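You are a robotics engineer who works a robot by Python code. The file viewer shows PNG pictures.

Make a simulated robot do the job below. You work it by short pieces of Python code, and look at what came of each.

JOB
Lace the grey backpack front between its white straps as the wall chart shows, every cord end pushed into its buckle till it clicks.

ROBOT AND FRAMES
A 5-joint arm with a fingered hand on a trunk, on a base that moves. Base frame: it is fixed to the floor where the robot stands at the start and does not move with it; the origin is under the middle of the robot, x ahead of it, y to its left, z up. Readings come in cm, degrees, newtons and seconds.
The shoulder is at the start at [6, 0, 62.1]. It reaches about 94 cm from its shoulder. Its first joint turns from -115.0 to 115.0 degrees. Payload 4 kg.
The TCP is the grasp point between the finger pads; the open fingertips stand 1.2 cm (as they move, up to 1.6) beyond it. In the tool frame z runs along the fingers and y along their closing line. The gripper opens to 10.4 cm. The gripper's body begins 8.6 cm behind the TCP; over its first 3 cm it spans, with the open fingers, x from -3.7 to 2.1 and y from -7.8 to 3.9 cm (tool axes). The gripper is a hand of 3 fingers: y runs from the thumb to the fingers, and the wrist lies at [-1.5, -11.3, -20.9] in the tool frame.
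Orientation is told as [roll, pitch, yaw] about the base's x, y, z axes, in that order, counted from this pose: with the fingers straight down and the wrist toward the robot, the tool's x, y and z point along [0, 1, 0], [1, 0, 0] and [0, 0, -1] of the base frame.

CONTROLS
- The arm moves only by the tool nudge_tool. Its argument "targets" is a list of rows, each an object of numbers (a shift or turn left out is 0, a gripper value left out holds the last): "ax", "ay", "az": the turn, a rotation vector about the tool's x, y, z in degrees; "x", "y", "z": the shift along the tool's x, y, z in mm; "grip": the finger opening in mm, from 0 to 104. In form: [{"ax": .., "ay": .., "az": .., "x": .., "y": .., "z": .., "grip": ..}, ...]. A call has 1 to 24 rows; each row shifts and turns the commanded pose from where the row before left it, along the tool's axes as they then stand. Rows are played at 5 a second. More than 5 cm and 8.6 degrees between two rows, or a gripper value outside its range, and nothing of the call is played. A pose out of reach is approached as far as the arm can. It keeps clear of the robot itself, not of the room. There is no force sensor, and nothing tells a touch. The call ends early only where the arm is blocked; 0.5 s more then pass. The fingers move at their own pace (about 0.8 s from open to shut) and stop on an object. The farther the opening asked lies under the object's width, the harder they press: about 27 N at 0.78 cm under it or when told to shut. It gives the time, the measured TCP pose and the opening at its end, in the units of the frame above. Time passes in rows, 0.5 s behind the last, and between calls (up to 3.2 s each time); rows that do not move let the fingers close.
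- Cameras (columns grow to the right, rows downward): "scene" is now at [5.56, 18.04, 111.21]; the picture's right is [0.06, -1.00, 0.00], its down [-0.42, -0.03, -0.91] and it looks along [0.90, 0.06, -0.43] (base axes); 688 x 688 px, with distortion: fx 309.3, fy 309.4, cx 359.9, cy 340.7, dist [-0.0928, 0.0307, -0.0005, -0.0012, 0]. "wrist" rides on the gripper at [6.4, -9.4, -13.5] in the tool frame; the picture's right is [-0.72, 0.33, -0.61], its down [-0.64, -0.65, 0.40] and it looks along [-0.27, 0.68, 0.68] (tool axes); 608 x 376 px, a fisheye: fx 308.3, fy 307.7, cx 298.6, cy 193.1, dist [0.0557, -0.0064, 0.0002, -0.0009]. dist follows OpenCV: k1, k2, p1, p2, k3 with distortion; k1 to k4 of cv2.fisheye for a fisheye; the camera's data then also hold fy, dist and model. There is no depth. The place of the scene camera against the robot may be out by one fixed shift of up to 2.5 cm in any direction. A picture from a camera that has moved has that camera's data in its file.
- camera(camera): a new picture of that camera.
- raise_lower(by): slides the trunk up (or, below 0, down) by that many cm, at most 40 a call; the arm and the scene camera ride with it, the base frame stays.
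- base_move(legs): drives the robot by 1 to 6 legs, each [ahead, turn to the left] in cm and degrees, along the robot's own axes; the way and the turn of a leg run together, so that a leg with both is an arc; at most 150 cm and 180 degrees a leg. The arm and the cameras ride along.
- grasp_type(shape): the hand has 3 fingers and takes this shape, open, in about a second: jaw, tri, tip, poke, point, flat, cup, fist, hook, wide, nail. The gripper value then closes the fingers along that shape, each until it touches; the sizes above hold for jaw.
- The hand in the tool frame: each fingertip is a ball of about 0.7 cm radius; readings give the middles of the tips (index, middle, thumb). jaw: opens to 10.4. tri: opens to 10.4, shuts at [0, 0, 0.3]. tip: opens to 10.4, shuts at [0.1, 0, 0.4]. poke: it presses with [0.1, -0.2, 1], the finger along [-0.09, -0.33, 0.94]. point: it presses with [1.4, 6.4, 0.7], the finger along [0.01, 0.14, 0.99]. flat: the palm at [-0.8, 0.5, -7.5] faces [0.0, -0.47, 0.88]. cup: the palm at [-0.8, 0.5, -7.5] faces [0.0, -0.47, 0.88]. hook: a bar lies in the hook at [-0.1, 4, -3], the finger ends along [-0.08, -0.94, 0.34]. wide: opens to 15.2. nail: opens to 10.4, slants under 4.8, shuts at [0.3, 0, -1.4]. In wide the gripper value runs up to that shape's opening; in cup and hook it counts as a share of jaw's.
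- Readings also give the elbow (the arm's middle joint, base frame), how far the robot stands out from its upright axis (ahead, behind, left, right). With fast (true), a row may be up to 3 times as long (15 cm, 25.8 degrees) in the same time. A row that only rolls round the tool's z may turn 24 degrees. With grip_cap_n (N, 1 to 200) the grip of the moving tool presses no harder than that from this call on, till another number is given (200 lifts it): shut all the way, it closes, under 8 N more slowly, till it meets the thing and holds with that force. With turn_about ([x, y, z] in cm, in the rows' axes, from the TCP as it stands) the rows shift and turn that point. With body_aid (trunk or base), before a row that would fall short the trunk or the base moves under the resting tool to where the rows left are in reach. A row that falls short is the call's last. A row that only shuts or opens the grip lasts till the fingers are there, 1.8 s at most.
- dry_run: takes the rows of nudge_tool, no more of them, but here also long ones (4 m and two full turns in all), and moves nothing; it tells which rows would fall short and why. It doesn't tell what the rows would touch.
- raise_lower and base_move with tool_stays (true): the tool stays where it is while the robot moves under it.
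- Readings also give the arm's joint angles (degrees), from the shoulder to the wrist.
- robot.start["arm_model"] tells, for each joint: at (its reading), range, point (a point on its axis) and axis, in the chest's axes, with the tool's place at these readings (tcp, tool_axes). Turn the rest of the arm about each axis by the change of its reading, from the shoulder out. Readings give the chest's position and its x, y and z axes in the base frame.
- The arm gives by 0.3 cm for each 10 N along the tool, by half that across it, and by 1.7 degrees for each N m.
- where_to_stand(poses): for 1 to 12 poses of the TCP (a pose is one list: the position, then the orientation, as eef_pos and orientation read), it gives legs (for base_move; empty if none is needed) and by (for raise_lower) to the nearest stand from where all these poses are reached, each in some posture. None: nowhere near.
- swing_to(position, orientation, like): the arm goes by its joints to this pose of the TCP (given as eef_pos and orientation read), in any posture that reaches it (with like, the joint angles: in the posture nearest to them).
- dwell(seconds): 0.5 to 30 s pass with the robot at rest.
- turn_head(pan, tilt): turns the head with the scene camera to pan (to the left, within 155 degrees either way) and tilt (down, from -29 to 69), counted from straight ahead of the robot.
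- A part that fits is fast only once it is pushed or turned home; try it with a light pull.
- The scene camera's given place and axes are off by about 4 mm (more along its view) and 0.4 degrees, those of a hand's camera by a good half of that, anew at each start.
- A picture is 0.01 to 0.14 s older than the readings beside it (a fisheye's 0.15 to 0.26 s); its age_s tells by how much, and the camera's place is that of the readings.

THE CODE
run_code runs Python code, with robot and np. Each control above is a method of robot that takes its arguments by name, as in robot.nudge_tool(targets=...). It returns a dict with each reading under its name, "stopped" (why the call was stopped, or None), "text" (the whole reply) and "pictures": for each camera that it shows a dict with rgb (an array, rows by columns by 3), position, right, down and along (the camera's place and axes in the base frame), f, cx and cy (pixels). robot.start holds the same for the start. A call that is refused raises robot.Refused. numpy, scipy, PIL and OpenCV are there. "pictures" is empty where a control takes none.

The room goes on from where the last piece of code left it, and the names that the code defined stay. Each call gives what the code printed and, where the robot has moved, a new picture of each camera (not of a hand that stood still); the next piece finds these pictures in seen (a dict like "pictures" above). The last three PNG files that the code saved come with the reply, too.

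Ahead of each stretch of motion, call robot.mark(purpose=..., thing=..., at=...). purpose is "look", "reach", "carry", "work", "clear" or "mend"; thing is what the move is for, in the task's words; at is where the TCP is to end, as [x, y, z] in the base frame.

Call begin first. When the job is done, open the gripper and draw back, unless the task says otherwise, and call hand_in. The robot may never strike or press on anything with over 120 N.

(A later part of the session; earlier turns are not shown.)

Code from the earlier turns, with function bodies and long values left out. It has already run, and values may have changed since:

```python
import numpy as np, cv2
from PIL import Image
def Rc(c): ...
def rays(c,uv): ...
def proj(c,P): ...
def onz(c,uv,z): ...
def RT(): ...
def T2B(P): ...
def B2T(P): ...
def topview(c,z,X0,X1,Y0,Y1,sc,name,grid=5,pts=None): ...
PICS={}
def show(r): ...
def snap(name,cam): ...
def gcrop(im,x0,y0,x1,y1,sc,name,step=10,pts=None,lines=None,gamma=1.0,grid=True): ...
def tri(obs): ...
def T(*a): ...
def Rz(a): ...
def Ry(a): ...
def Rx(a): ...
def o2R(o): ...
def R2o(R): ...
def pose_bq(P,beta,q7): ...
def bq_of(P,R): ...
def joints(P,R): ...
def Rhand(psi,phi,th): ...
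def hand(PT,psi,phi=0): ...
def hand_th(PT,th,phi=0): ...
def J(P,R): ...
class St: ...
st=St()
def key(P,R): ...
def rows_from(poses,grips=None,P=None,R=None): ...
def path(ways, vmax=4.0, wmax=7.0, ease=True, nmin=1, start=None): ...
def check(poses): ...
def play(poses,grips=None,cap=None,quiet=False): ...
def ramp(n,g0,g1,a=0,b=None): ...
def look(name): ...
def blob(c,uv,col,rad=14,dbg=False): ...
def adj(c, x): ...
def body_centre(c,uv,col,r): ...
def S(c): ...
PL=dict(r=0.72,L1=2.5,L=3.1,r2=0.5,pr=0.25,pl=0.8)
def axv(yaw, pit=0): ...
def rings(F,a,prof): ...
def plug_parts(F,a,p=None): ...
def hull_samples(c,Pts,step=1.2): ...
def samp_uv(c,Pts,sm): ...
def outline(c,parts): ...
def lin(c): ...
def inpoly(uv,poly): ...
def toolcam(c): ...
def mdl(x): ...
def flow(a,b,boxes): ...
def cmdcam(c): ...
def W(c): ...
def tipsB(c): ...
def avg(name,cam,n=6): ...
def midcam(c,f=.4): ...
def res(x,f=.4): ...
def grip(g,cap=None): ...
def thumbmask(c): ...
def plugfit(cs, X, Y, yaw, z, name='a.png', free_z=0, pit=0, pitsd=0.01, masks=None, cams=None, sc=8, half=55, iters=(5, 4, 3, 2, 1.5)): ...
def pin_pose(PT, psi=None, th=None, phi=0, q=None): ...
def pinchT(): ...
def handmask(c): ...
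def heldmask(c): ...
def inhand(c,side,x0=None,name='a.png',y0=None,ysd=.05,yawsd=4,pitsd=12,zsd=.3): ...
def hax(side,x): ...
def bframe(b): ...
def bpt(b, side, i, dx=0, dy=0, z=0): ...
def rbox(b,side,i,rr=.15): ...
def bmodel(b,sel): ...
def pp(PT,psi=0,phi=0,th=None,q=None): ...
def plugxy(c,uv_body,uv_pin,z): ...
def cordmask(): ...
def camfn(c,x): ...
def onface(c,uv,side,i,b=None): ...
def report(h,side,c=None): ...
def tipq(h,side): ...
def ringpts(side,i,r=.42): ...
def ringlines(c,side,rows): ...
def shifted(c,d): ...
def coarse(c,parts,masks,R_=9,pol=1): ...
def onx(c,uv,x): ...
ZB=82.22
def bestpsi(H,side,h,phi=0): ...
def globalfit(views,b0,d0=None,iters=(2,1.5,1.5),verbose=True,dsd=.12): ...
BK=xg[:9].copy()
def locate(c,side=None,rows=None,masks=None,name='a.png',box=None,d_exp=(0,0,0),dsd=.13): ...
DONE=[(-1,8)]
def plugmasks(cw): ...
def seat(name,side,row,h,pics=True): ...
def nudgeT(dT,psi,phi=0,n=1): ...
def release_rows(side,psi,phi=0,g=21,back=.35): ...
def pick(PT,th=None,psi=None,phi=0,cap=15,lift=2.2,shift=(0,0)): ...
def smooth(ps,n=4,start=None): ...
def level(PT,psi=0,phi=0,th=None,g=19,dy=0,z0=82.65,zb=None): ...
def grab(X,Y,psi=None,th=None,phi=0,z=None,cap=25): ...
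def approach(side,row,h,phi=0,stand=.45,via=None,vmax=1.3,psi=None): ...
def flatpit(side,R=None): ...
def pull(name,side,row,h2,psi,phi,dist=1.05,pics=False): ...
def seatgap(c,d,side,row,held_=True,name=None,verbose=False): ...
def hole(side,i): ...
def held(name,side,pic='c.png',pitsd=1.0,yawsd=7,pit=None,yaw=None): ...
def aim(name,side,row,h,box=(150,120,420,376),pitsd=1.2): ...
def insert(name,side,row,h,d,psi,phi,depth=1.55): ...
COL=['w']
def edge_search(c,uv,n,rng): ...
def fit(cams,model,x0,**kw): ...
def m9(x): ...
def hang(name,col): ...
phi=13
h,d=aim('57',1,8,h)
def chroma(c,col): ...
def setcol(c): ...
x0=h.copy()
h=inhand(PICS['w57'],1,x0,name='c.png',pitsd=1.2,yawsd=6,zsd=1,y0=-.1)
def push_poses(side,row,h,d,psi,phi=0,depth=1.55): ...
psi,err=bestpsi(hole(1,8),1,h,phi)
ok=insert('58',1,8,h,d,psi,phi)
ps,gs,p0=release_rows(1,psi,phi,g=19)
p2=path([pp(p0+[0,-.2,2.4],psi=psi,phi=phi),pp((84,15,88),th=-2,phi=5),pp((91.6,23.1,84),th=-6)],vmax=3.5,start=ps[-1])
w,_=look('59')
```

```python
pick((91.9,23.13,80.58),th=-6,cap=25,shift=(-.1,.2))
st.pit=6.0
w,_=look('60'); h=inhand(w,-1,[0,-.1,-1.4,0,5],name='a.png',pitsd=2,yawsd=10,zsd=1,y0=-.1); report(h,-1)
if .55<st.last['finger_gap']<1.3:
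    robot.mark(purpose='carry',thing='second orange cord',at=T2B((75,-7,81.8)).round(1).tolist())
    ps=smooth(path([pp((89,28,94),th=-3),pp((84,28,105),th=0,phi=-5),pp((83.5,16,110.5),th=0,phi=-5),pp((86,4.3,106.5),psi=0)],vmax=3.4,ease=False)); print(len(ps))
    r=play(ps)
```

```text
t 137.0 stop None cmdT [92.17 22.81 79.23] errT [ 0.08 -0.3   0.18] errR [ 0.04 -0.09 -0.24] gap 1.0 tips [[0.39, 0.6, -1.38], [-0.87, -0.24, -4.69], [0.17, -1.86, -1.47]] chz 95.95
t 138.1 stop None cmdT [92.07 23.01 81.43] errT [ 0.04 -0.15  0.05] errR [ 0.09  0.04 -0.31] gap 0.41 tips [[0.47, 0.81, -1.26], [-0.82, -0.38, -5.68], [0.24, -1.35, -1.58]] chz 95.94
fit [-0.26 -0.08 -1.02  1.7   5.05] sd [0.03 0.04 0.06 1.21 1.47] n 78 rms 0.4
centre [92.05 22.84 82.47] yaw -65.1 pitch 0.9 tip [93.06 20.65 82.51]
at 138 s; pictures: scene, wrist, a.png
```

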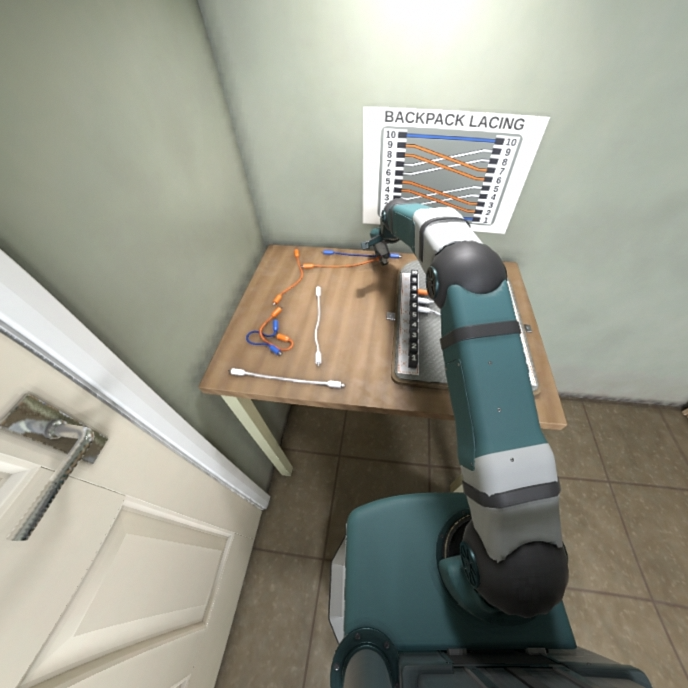

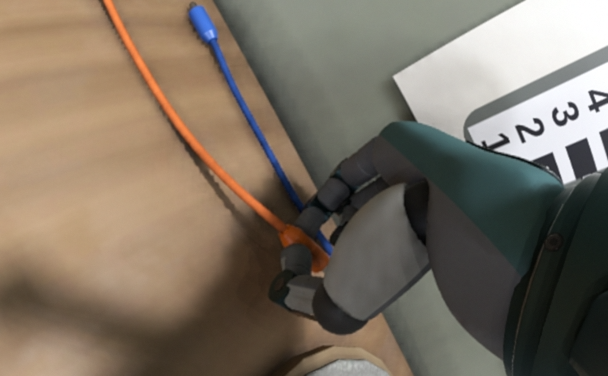

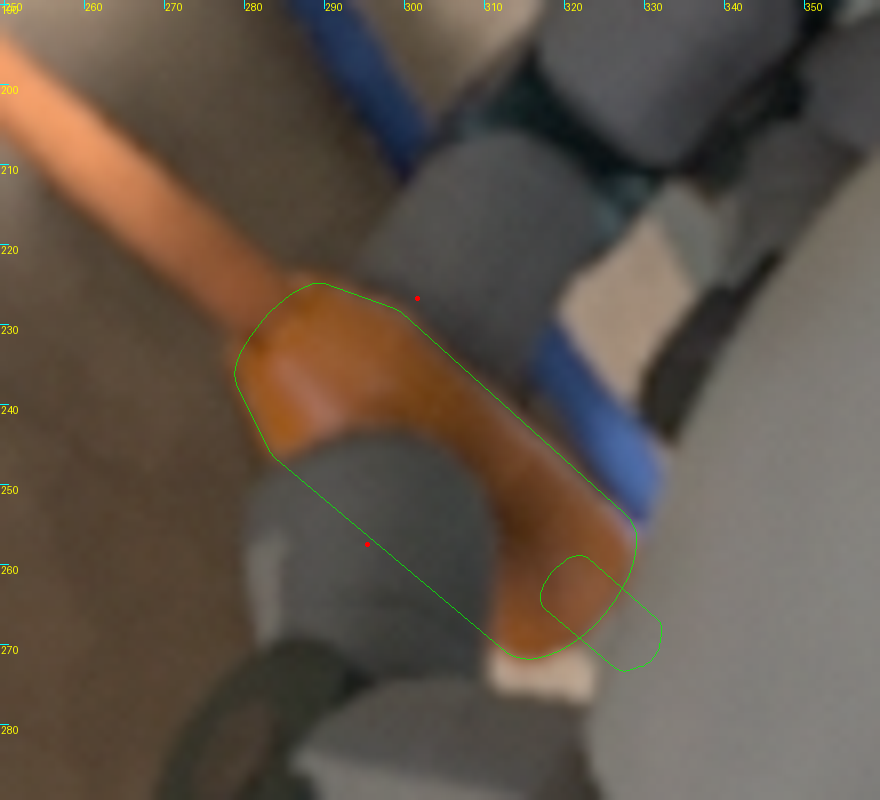

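```python
def y0of(c): return -.1+.75*((c['tips'][0][1]+c['tips'][2][1])/2+.15)
w,_=look('61'); print(flow(PICS['w60'],w,[(283,232),(316,268),(296,244)]))
h=inhand(w,-1,[0,-.2,-1.3,2,5],name='a.png',pitsd=2,yawsd=10,zsd=1,y0=y0of(w)); report(h,-1)
robot.mark(purpose='carry',thing='second orange cord',at=T2B((75,-7,81.8)).round(1).tolist())
ps=smooth(path([pp((89,28,94),th=-3),pp((84,28,105),th=0,phi=-5),pp((83.5,16,110.5),th=0,phi=-5),pp((86,4.3,106.5),psi=0)],vmax=3.4,ease=False)); print(len(ps))
r=play(ps)
w,_=look('62'); h=inhand(w,-1,h,name='b.png',pitsd=4,yawsd=10,zsd=1,y0=y0of(w)); report(h,-1)
```

```text
[[-0.02 -0.01]
 [ 0.02  0.  ]
 [-0.02 -0.02]]
fit [-0.2  -0.16 -1.11  2.35  5.75] sd [0.03 0.04 0.06 1.19 1.46] n 78 rms 0.38
centre [91.96 22.87 82.56] yaw -64.5 pitch 0.2 tip [92.99 20.7  82.57]
19
t 142.3 stop None cmdT [ 86.12   4.04 105.12] errT [ 0.1  -0.03  0.02] errR [-0.03  0.   -0.2 ] gap 0.42 tips [[0.37, 0.69, -1.27], [-0.82, -0.2, -5.77], [0.26, -1.32, -1.44]] chz 95.95
fit [-0.15 -0.2  -1.15  1.86  9.4 ] sd [0.03 0.05 0.06 1.53 1.73] n 78 rms 0.33
centre [ 85.92   3.89 106.27] yaw -88.1 pitch -9.5 tip [ 85.99   1.52 105.88]
at 142 s; pictures: scene, wrist, a.png, b.png
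```

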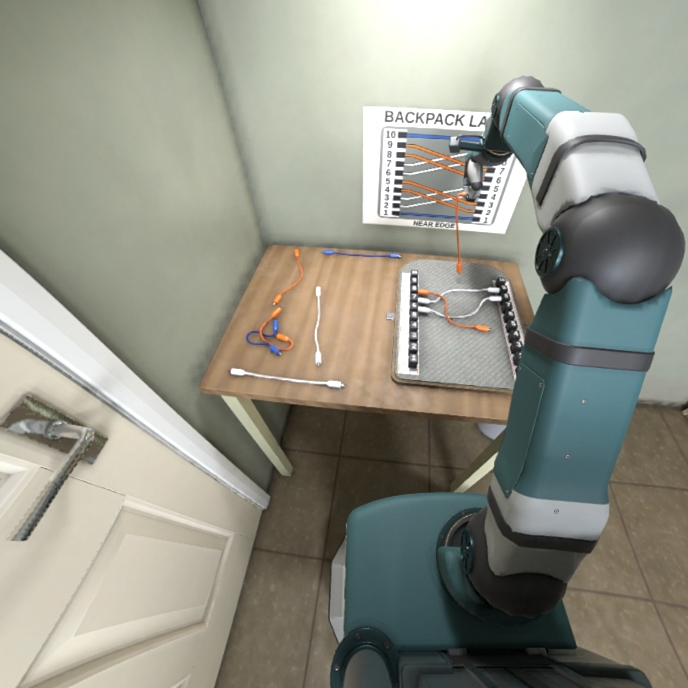

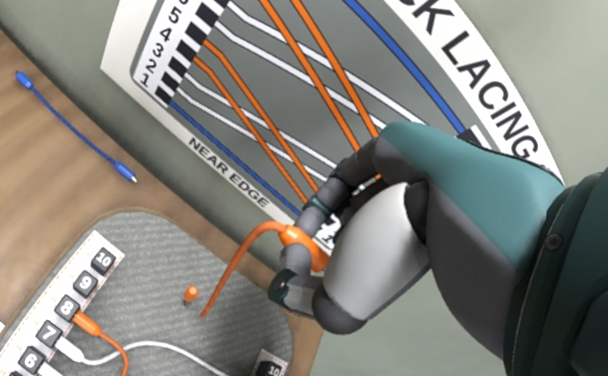

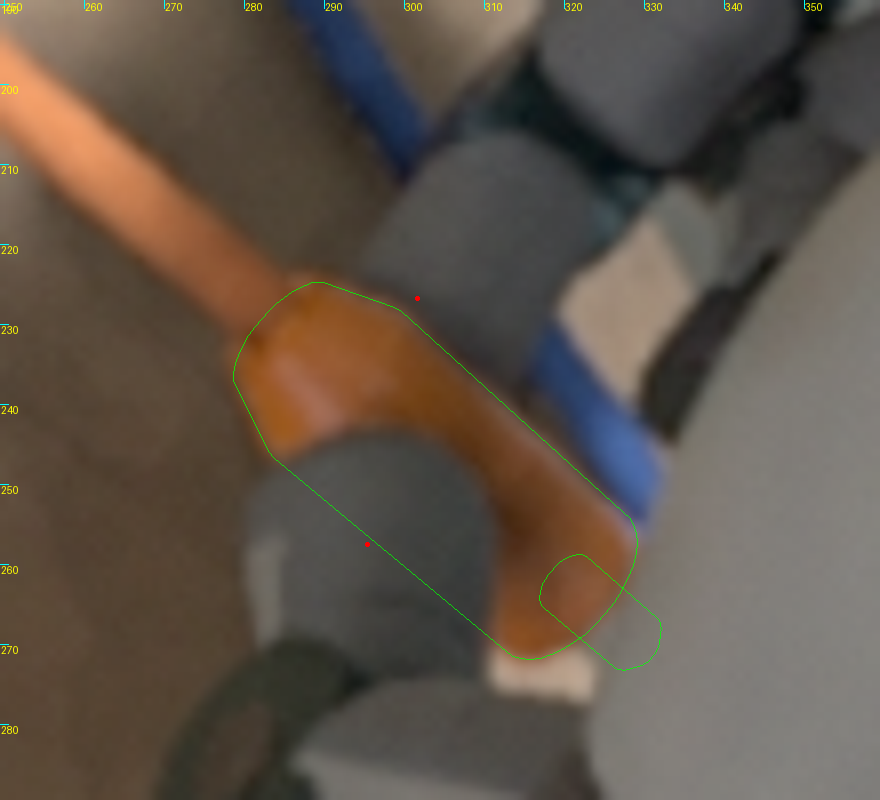

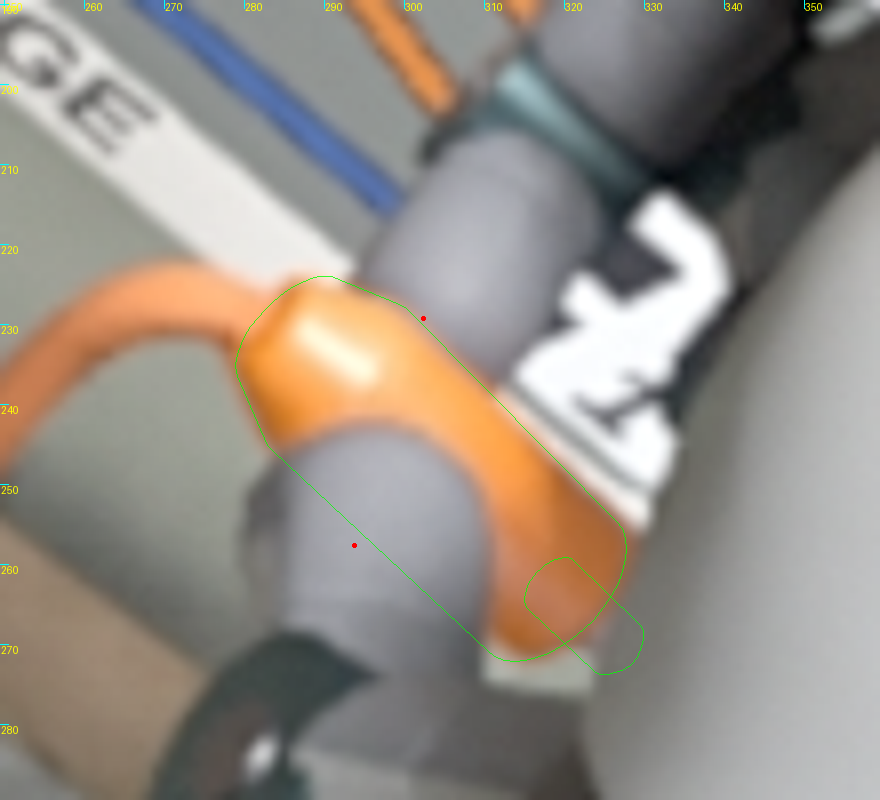

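```python
hang('63','o')
gcrop(PICS['s63']['rgb'],390,180,550,350,5,'a.png',grid=False)
w=PICS['w63']; h=inhand(w,-1,h,name='b.png',pitsd=4,yawsd=10,zsd=1,y0=y0of(w)); report(h,-1)
```

```text
hanging plug [86.5  2.3 85. ] rel [  0.5  -2.  -21.5]
fit [-0.13 -0.21 -1.16  3.56 10.07] sd [0.04 0.05 0.06 1.44 1.63] n 78 rms 0.34
centre [ 85.91   3.91 106.27] yaw -86.4 pitch -10.2 tip [ 86.06   1.55 105.85]
at 146 s; pictures: a.png, b.png
```

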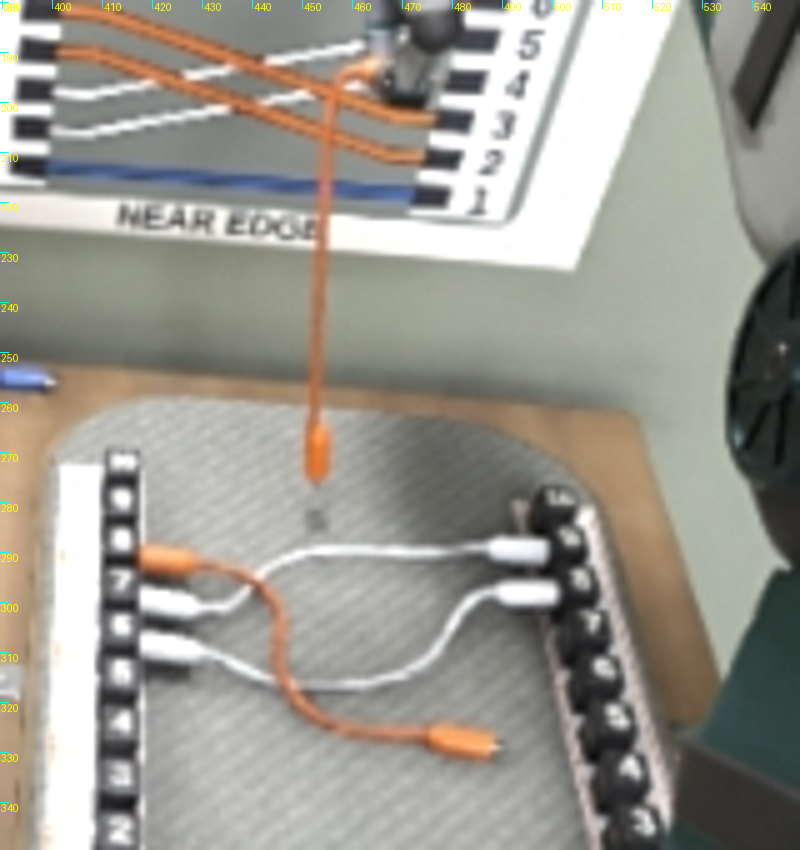

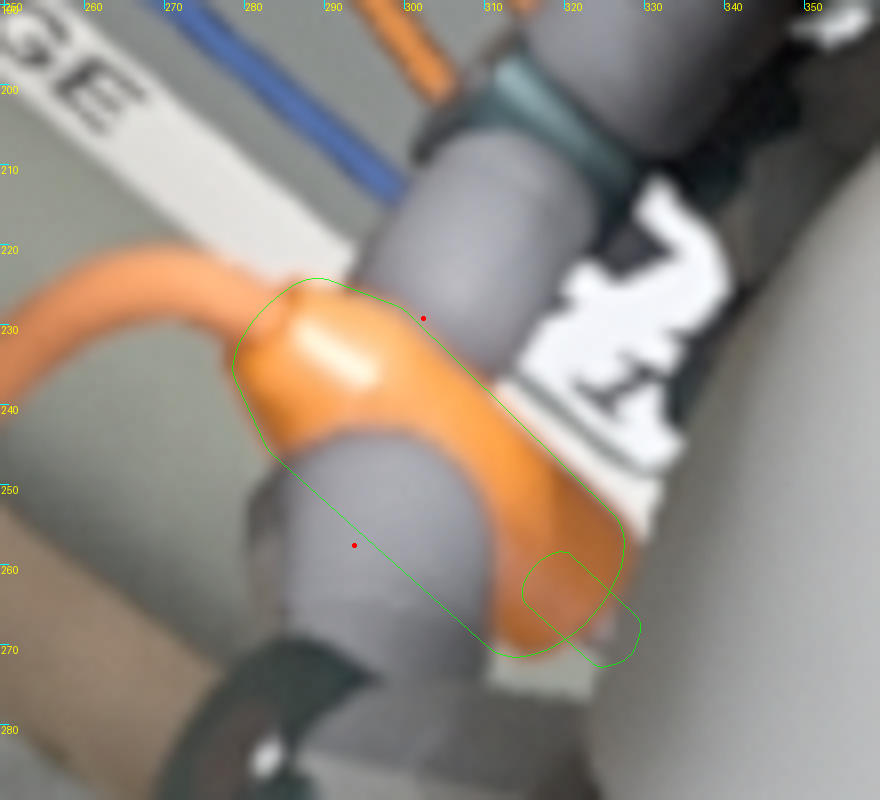

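```python
ps=[pp((86,4.3,z)) for z in (105.8,105.1,104.7,104.45,104.25,104.05,103.85,103.65)]
play(ps)
hang('64','o')
gcrop(PICS['s64']['rgb'],390,180,550,350,5,'a.png',grid=False)
```

```text
t 150.9 stop None cmdT [ 86.12   4.04 102.27] errT [-0.03 -0.07 -0.07] errR [-0.03 -0.1  -0.1 ] gap 0.37 tips [[0.37, 0.69, -1.27], [-0.82, -0.2, -5.77], [0.25, -1.28, -1.51]] chz 95.95
hanging plug [85.5   5.05 82.15] rel [ -0.5    0.75 -21.5 ]
at 151 s; pictures: scene, wrist, a.png
```

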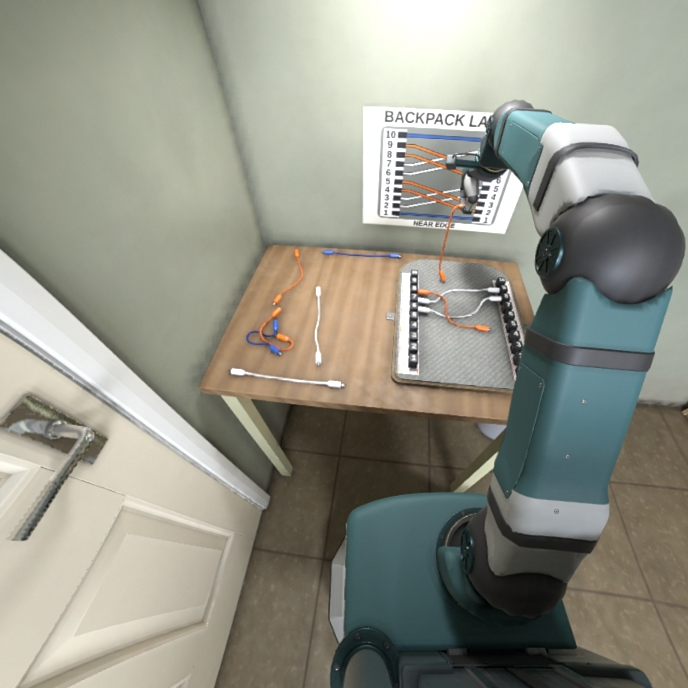

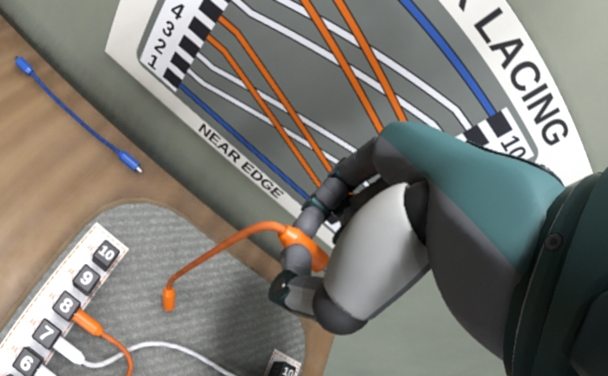

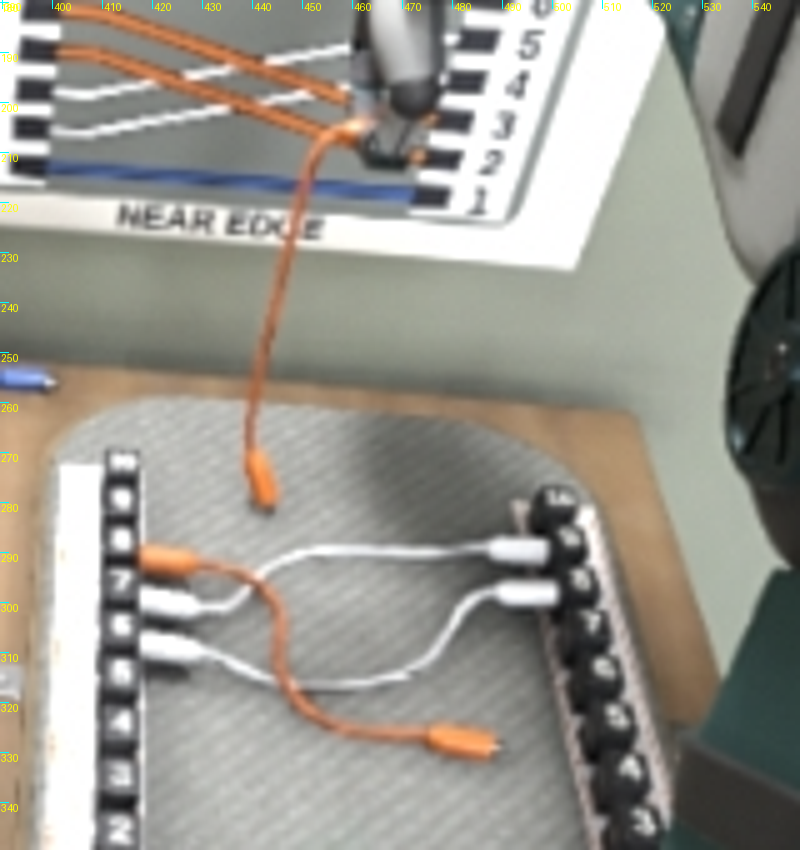

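```python
import inspect
print(pinchT(), DONE)
```

```text
[ 86.     4.3  103.65] [(-1, 8), (1, 6), (1, 7), (-1, 9), (1, 8)]
at 151 s; pictures: none, as the robot has not moved
```

```python
w,s=look('r0')
topview(S(s),81.5,45,102,-20,62,11,'t.png')
Image.fromarray(s['rgb']).save('s.png'); Image.fromarray(w['rgb']).save('w.png')
```

```text
at 151 s; pictures: t.png, s.png, w.png
```

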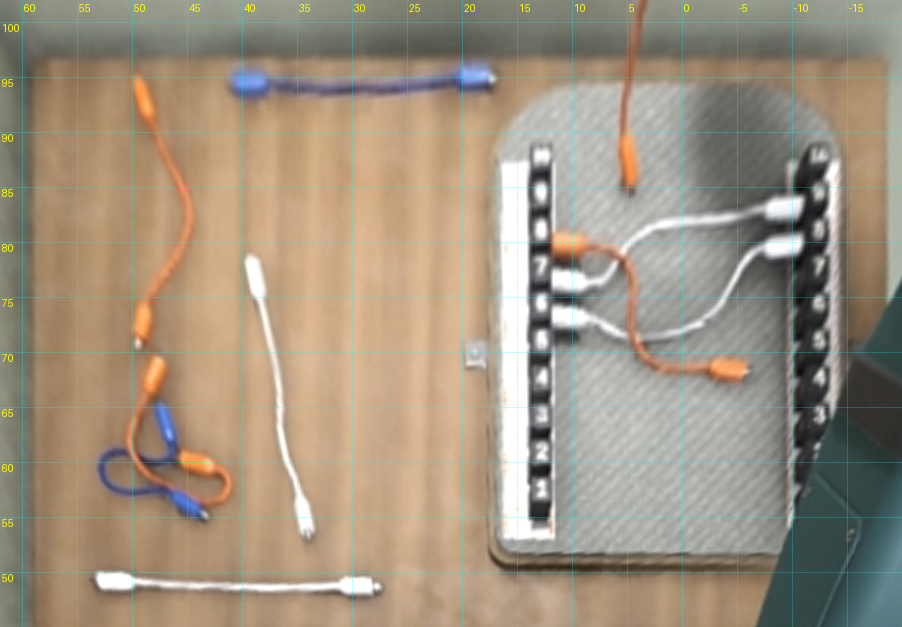

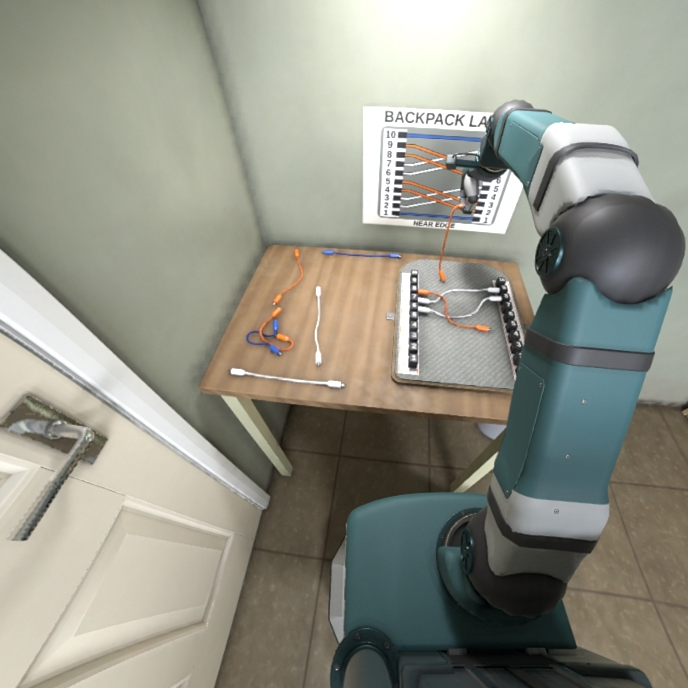

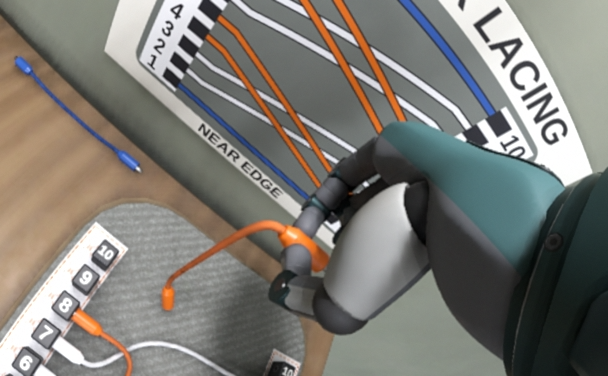

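```python
h=inhand(w,-1,h,name='a.png',pitsd=4,yawsd=6,zsd=1,y0=y0of(w)); print(h); report(h,-1)
for phi in (-4,-2,0): print(phi,bestpsi(hole(-1,7),-1,h,phi))
```

```text
fit [-0.13 -0.2  -1.13  3.29  8.5 ] sd [0.03 0.05 0.06 1.42 1.71] n 78 rms 0.28
[-0.13 -0.2  -1.13  3.29  8.5 ]
centre [ 85.92   3.91 103.4 ] yaw -86.7 pitch -8.6 tip [ 86.05   1.53 103.03]
-4 (np.float64(-2.273853399809741), np.float64(1.3901747399561082))
-2 (np.float64(-2.0955605005515436), np.float64(1.6941560382117546))
0 (np.float64(-1.9089560350457604), np.float64(2.006049910567241))
at 151 s; pictures: a.png
```

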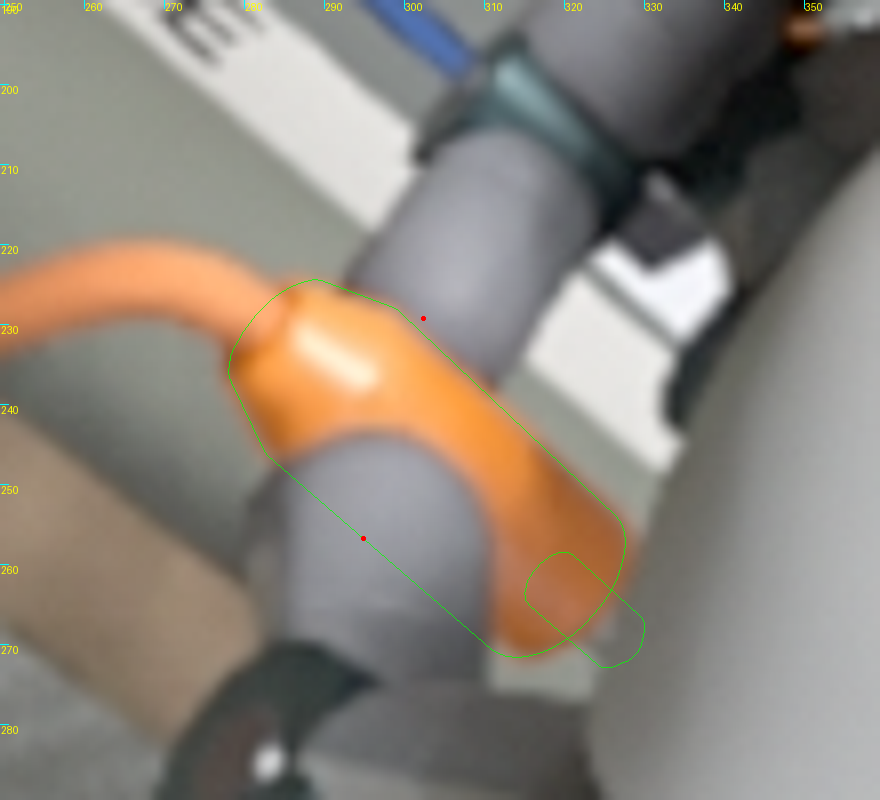

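```python
side,row,phi=-1,7,-4; psi=-2.3; st.pit=9.5
H=hole(side,row); q=tipq(h,side)
robot.mark(purpose='carry',thing='orange cord, end for buckle R7',at=T2B(H+[0,3,0]).tolist())
ways=[pp((86,-1.5,102),psi=0),pp((86,-7,97),psi=-1,phi=-1),pp((84.5,-8,91),psi=-2,phi=-2),pp((79.5,-6.8,86.8),psi=psi,phi=-4),pp(H+[0.5,1.4,1.3],psi=psi,phi=phi,q=q),pp(H+[0,.9,.15],psi=psi,phi=phi,q=q)]
ps=path(ways,vmax=2.6); 
ps=smooth(ps,2)+path([pp(H+[0,.55,.1],psi=psi,phi=phi,q=q)],start=ps[-1])
print(len(ps)); play(ps)
h,d=aim('r7a',side,row,h,pitsd=2.5); print(h)
topview(S(PICS['sr7a']),81.5,45,102,-20,30,13,'t.png')
```

```text
16
t 154.9 stop None cmdT [75.23 -7.04 82.11] errT [ 0.07  0.03 -0.01] errR [ 0.07 -0.   -0.19] gap 0.39 tips [[0.37, 0.69, -1.27], [-0.82, -0.2, -5.77], [0.32, -1.38, -1.49]] chz 95.95
fit [-0.2  -0.13 -1.    1.7   4.74] sd [0.03 0.05 0.06 1.72 2.02] n 79 rms 0.42
offset [ 0.03  0.07 -0.06] sd [0.03 0.07 0.07] n 126 rms 0.21
tip-hole [0.03 0.53 0.08] yaw err -0.7 pitch 2.1
[-0.2  -0.13 -1.    1.7   4.74]
at 155 s; pictures: scene, wrist, b.png, a.png, t.png
```

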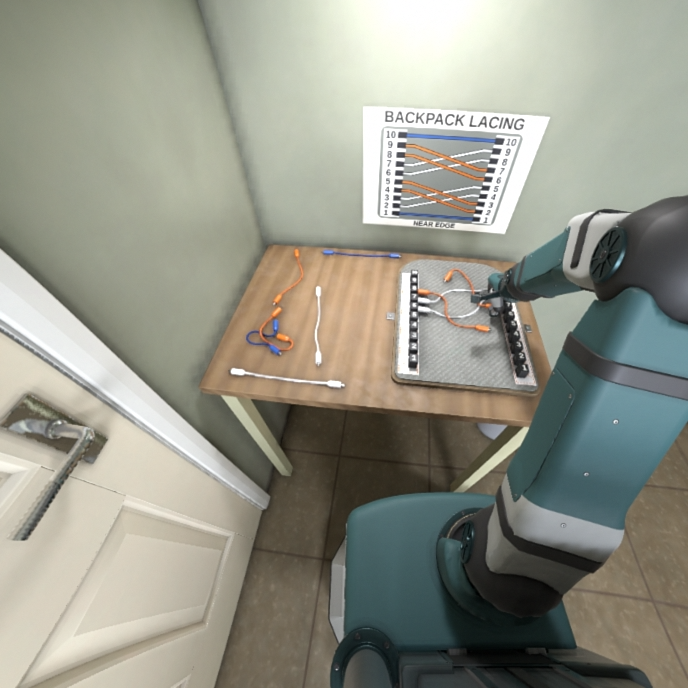

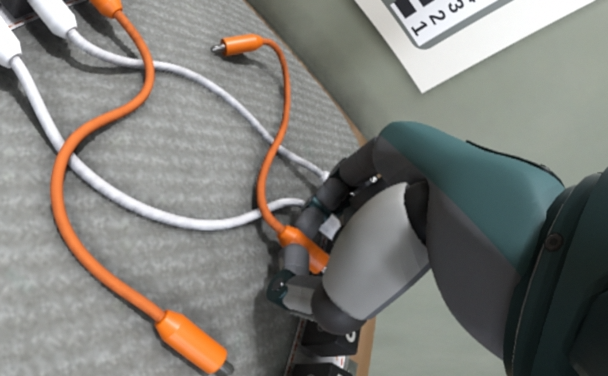

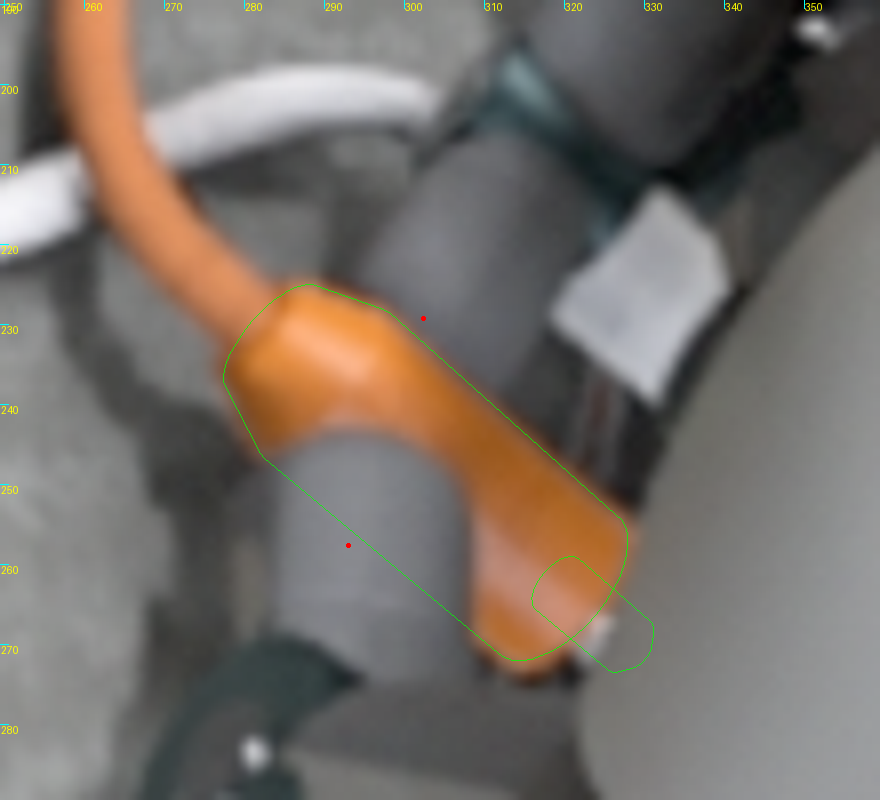

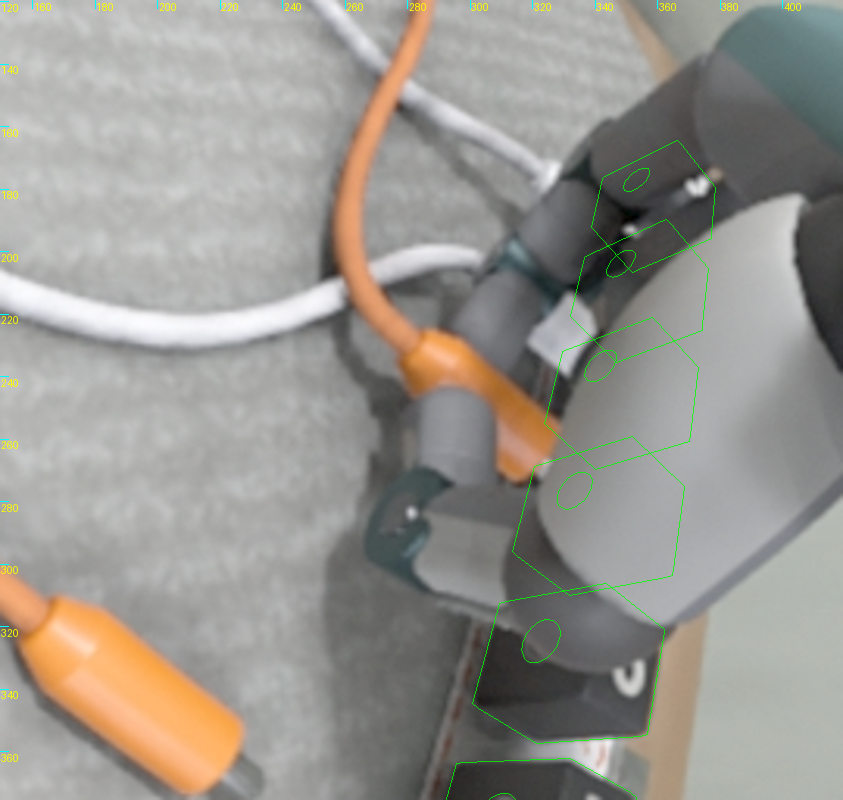

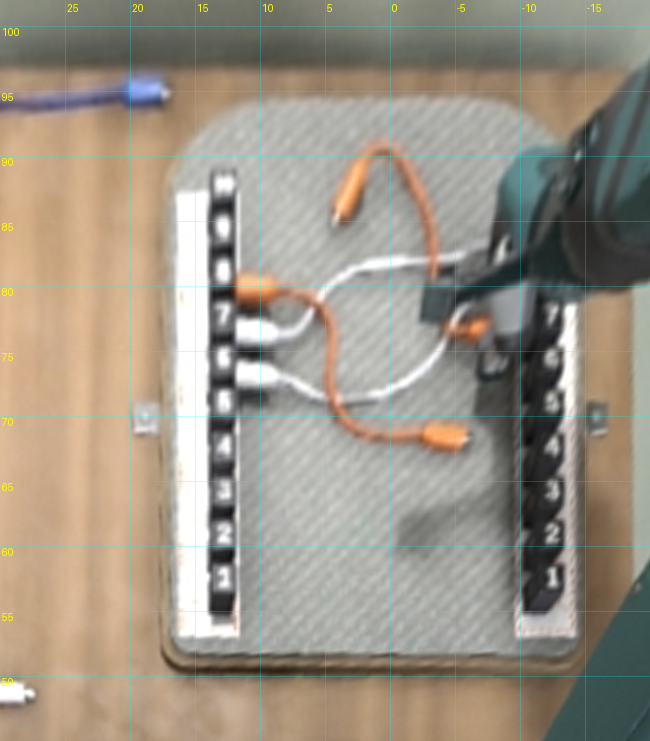

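```python
w=PICS['wr7a']; print(y0of(w))
for pit,sd_ in ((8.5,2.5),(8.5,10)):
    x0=h.copy(); x0[4]=pit
    h2=inhand(w,side,x0,name='b.png',pitsd=sd_,yawsd=6,zsd=1,y0=y0of(w))
    a=B2T(st.R@hax(side,h2)); print('tip-hole',B2T(st.P+st.R@tipq(h2,side))+d-hole(side,row),'yaw err %.1f pitch %.1f'%(np.degrees(np.arcsin(-a[0]*side)),np.degrees(np.arcsin(a[2]))))
```

```text
-0.24625
fit [-0.13 -0.27 -1.17  1.69  4.97] sd [0.03 0.05 0.06 1.5  1.84] n 79 rms 0.4
tip-hole [-0.12  0.62  0.22] yaw err -0.7 pitch 1.9
fit [-0.17 -0.25 -1.13 -3.03 -1.4 ] sd [0.03 0.04 0.06 2.46 3.17] n 80 rms 0.33
tip-hole [-0.31  0.62  0.44] yaw err -5.9 pitch 7.9
at 155 s; pictures: b.png
```

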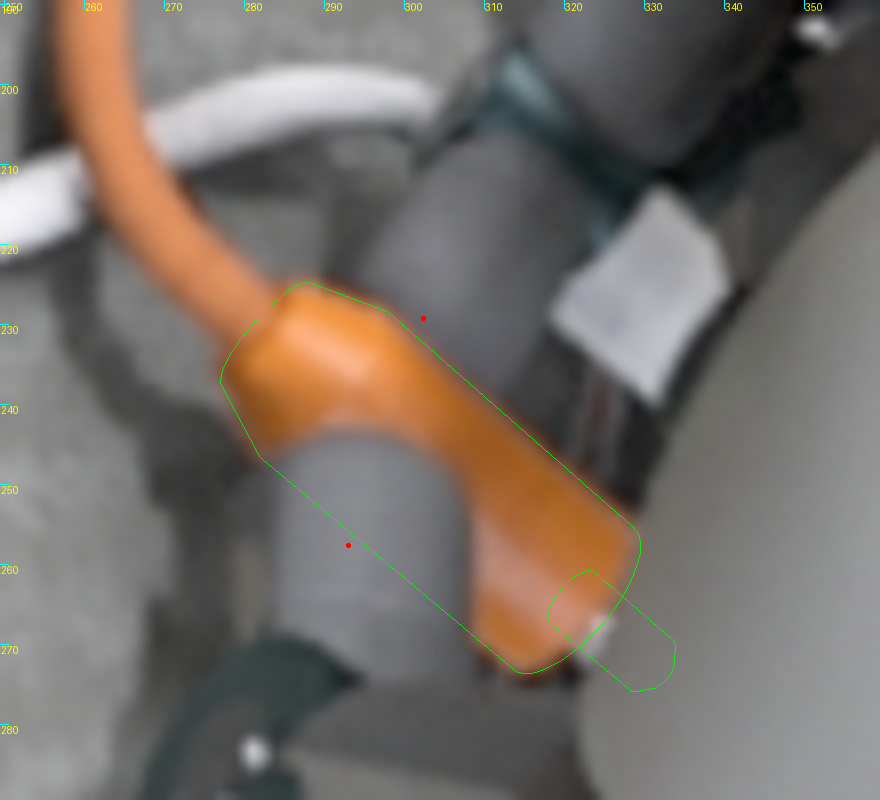

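```python
x0=h.copy(); x0[4]=8.5
h=inhand(w,side,x0,name=None,pitsd=2.0,yawsd=6,zsd=1,y0=-.19)
robot.mark(purpose='work',thing='orange cord end into buckle R7',at=T2B(hole(side,row)+[0,1.5,0]).tolist())
ok=insert('r7',side,row,h,d,psi,phi); print(ok)
```

```text
fit [-0.15 -0.22 -1.11  2.18  5.71] sd [0.03 0.05 0.06 1.4  1.64] n 80 rms 0.41
t 157.1 stop None cmdT [75.26 -9.15 81.96] errT [-0.15  0.29  0.32] errR [-0.39 -0.09  0.37] gap 0.34 tips [[0.41, 0.61, -1.29], [-0.82, -0.2, -5.77], [0.87, -1.4, -1.39]] chz 96.06
offset [-0.14  0.34  0.09] sd [0.03 0.06 0.06] n 147 rms 0.26
pushed: gap [ 0.75 -0.1  -0.05]
NOT SEATED?
False
at 157 s; pictures: scene, wrist, a.png
```

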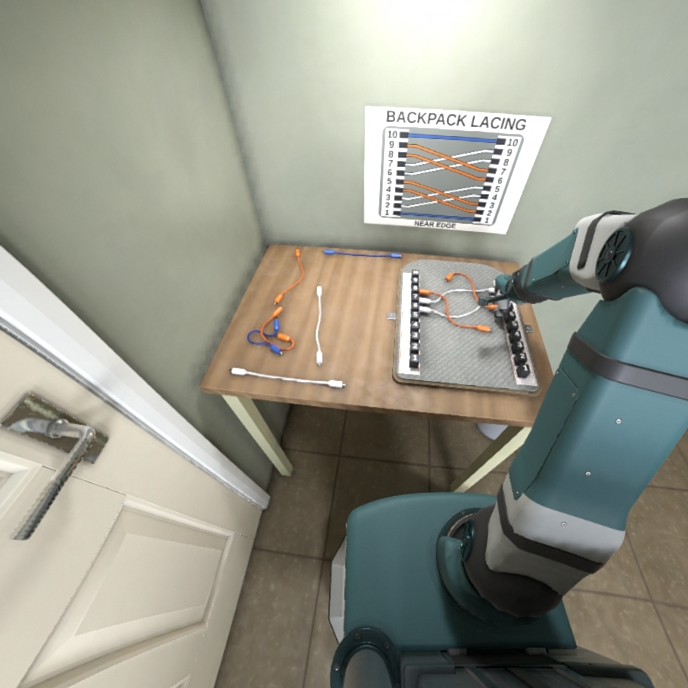

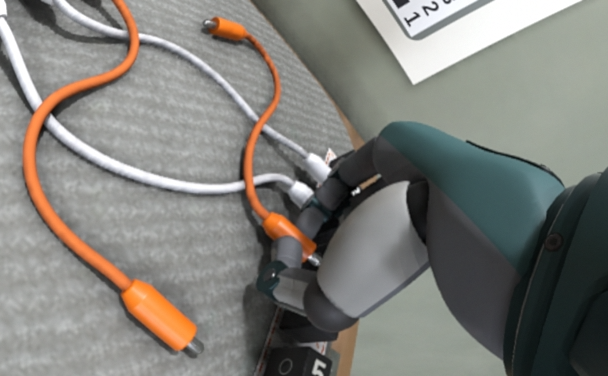

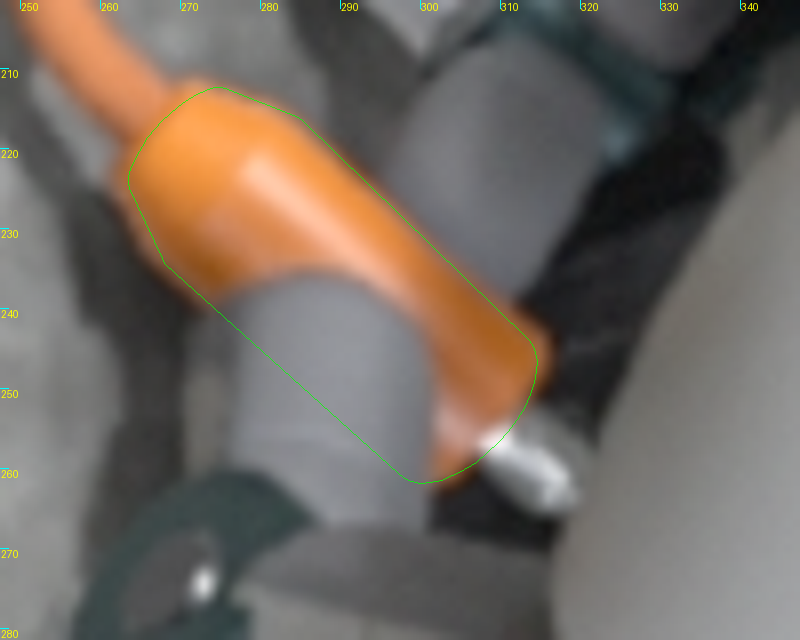

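```python
w=PICS['wr7a'] if 'wr7aa' not in PICS else PICS['wr7aa']
print([k for k in PICS if 'r7' in k]); w=PICS['wr7a']
d2=locate(w,side=side,name='c.png',dsd=.2,d_exp=(0,.3,0),box=(230,170,400,376))
for y0,ysd in ((-.3,.3),):
    h2=inhand(w,side,[.75,-.3,-1.3,0,3],name='b.png',pitsd=10,yawsd=10,zsd=1,y0=y0,ysd=ysd)
    a=B2T(st.R@hax(side,h2)); print('tip-hole',B2T(st.P+st.R@tipq(h2,side))+d2-hole(side,row),'yaw err %.1f pitch %.1f'%(np.degrees(np.arcsin(-a[0]*side)),np.degrees(np.arcsin(a[2]))))
gcrop(w['rgb'],230,140,400,330,5,'a.png',grid=False,gamma=.55)
print(st.last['text'])
```

```text
['wr7a', 'sr7a']
offset [-0.14  0.34  0.09] sd [0.03 0.06 0.06] n 147 rms 0.26
fit [ 1.01 -0.38 -1.32 -1.84  0.58] sd [0.03 0.07 0.08 2.78 3.54] n 94 rms 0.27
tip-hole [-0.48  0.01  0.45] yaw err -4.7 pitch 7.7
time_s: 157.1
eef_pos: [73.57, -17.56, 82.28]
orientation: [-8.8, -4.1, -8.6]
finger_gap: 0.34
shape: nail
fingertips: [[0.41, 0.61, -1.29], [-0.82, -0.2, -5.77], [0.87, -1.4, -1.39]]
joint angles: [19.0, 23.2, 0.0, 114.0, 0.0, 0.9, -13.0]
elbow: [36.02, -5.5, 125.46]
joints allow a turn about the tool's z of: [0.0, 0.0]
trunk travel left (down, up): [-47.4, 51.6]
robot x, y, heading: [14.05, 0.08, 0.2]
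stands out: [64.7, 28.6, 32.6, 32.6]
chest position: [13.96, 0.44, 96.06]
chest axes: [[1.0, 0.0008, 0.0001], [-0.0008, 1.0, -0.0031], [-0.0001, 0.0031, 1.0]]
head pan, tilt: [0.0, 51.9]
at 157 s; pictures: c.png, b.png, a.png
```

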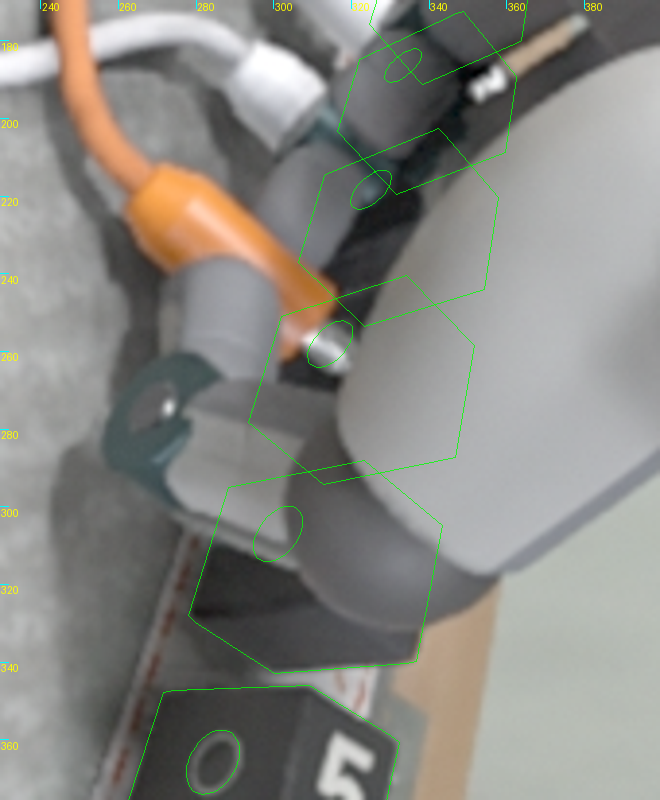

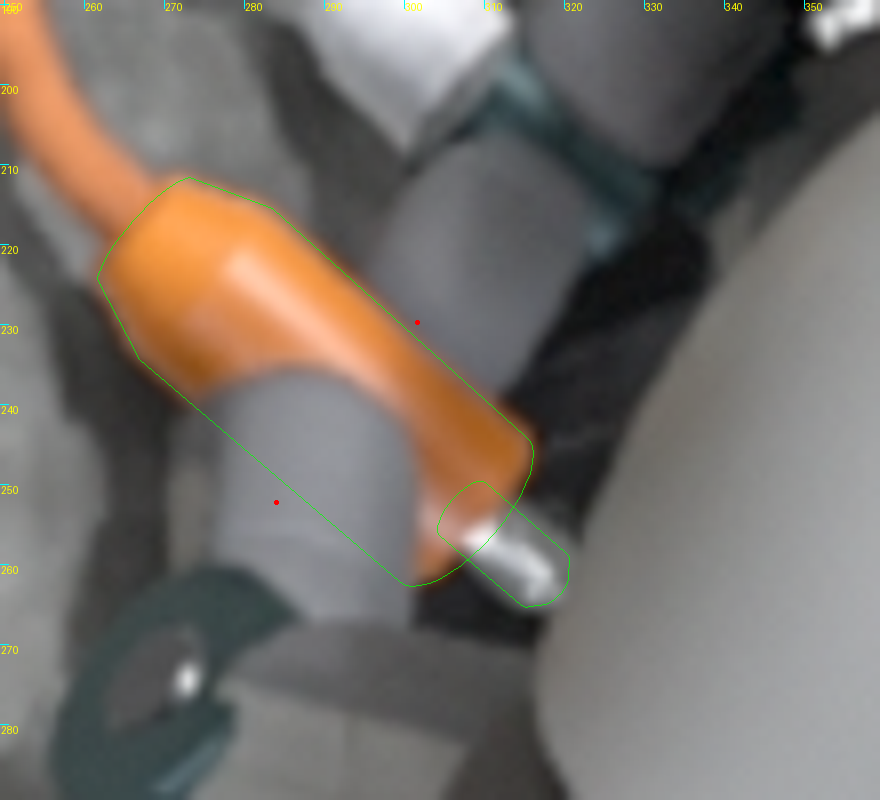

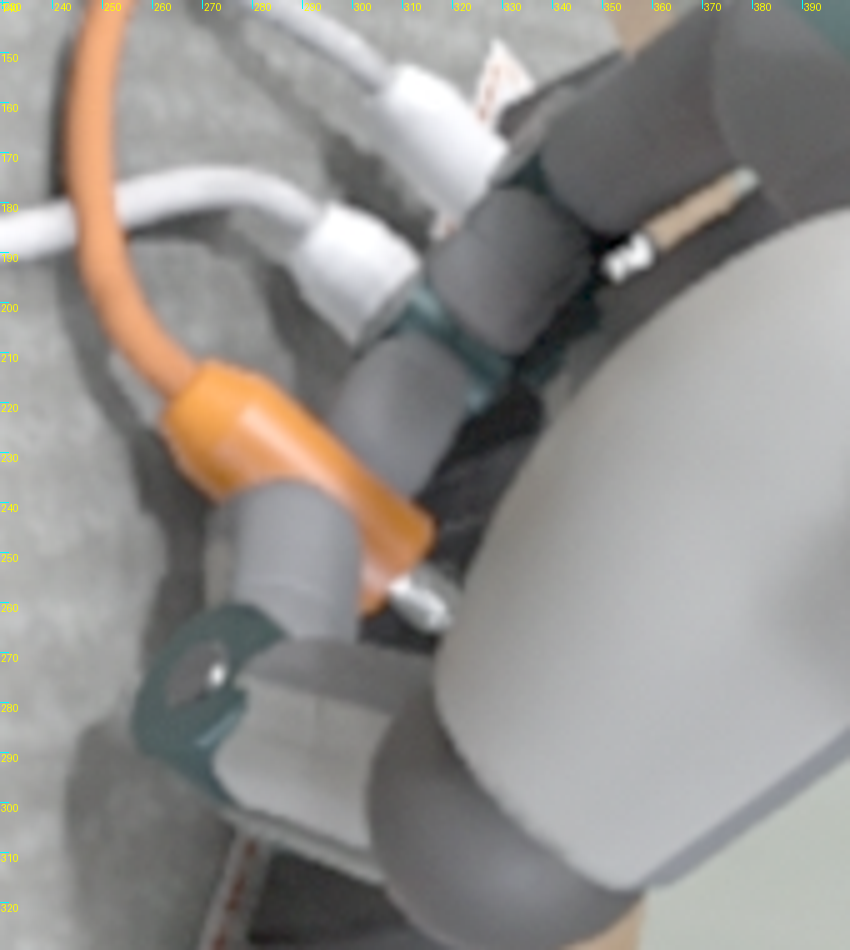

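```python
p=pinchT(); print(p)
robot.mark(purpose='mend',thing='orange cord end for buckle R7',at=T2B([74.5,-6.4,81]).tolist())
ps=path([pp(p+[0,1.0,0],psi=psi,phi=phi),pp((74.6,-6.95,83.0),psi=psi,phi=phi),pp((74.5,-6.95,82.65),psi=psi,phi=phi)],vmax=.8,ease=False)
e=pp((74.5,-6.6,ZB+.15),psi=psi,phi=phi); f=pp((74.5,-6.45,ZB),psi=psi,phi=phi)
play(ps+[e,f,f],[None]*len(ps)+[19,19,19],cap=25)
w,s=look('r7l'); x=plugfit([w],74.4,-6.5,-90,82.17); print(x)
```

```text
[75.07 -8.68 83.28]
t 158.7 stop None cmdT [74.7  -6.88 80.89] errT [-0.18  0.14  0.16] errR [-0.18 -0.29  0.39] gap 2.81 tips [[0.31, 1.76, -1.58], [-0.8, -0.33, -5.02], [0.22, -2.31, -1.59]] chz 96.1
fit [  74.54   -6.2  -105.26   82.17   -0.  ] sd [0.01 0.01 0.72 0.   0.01] n 101 rms 0.28
[  74.54   -6.2  -105.26   82.17   -0.  ]
at 159 s; pictures: scene, wrist, a.png
```

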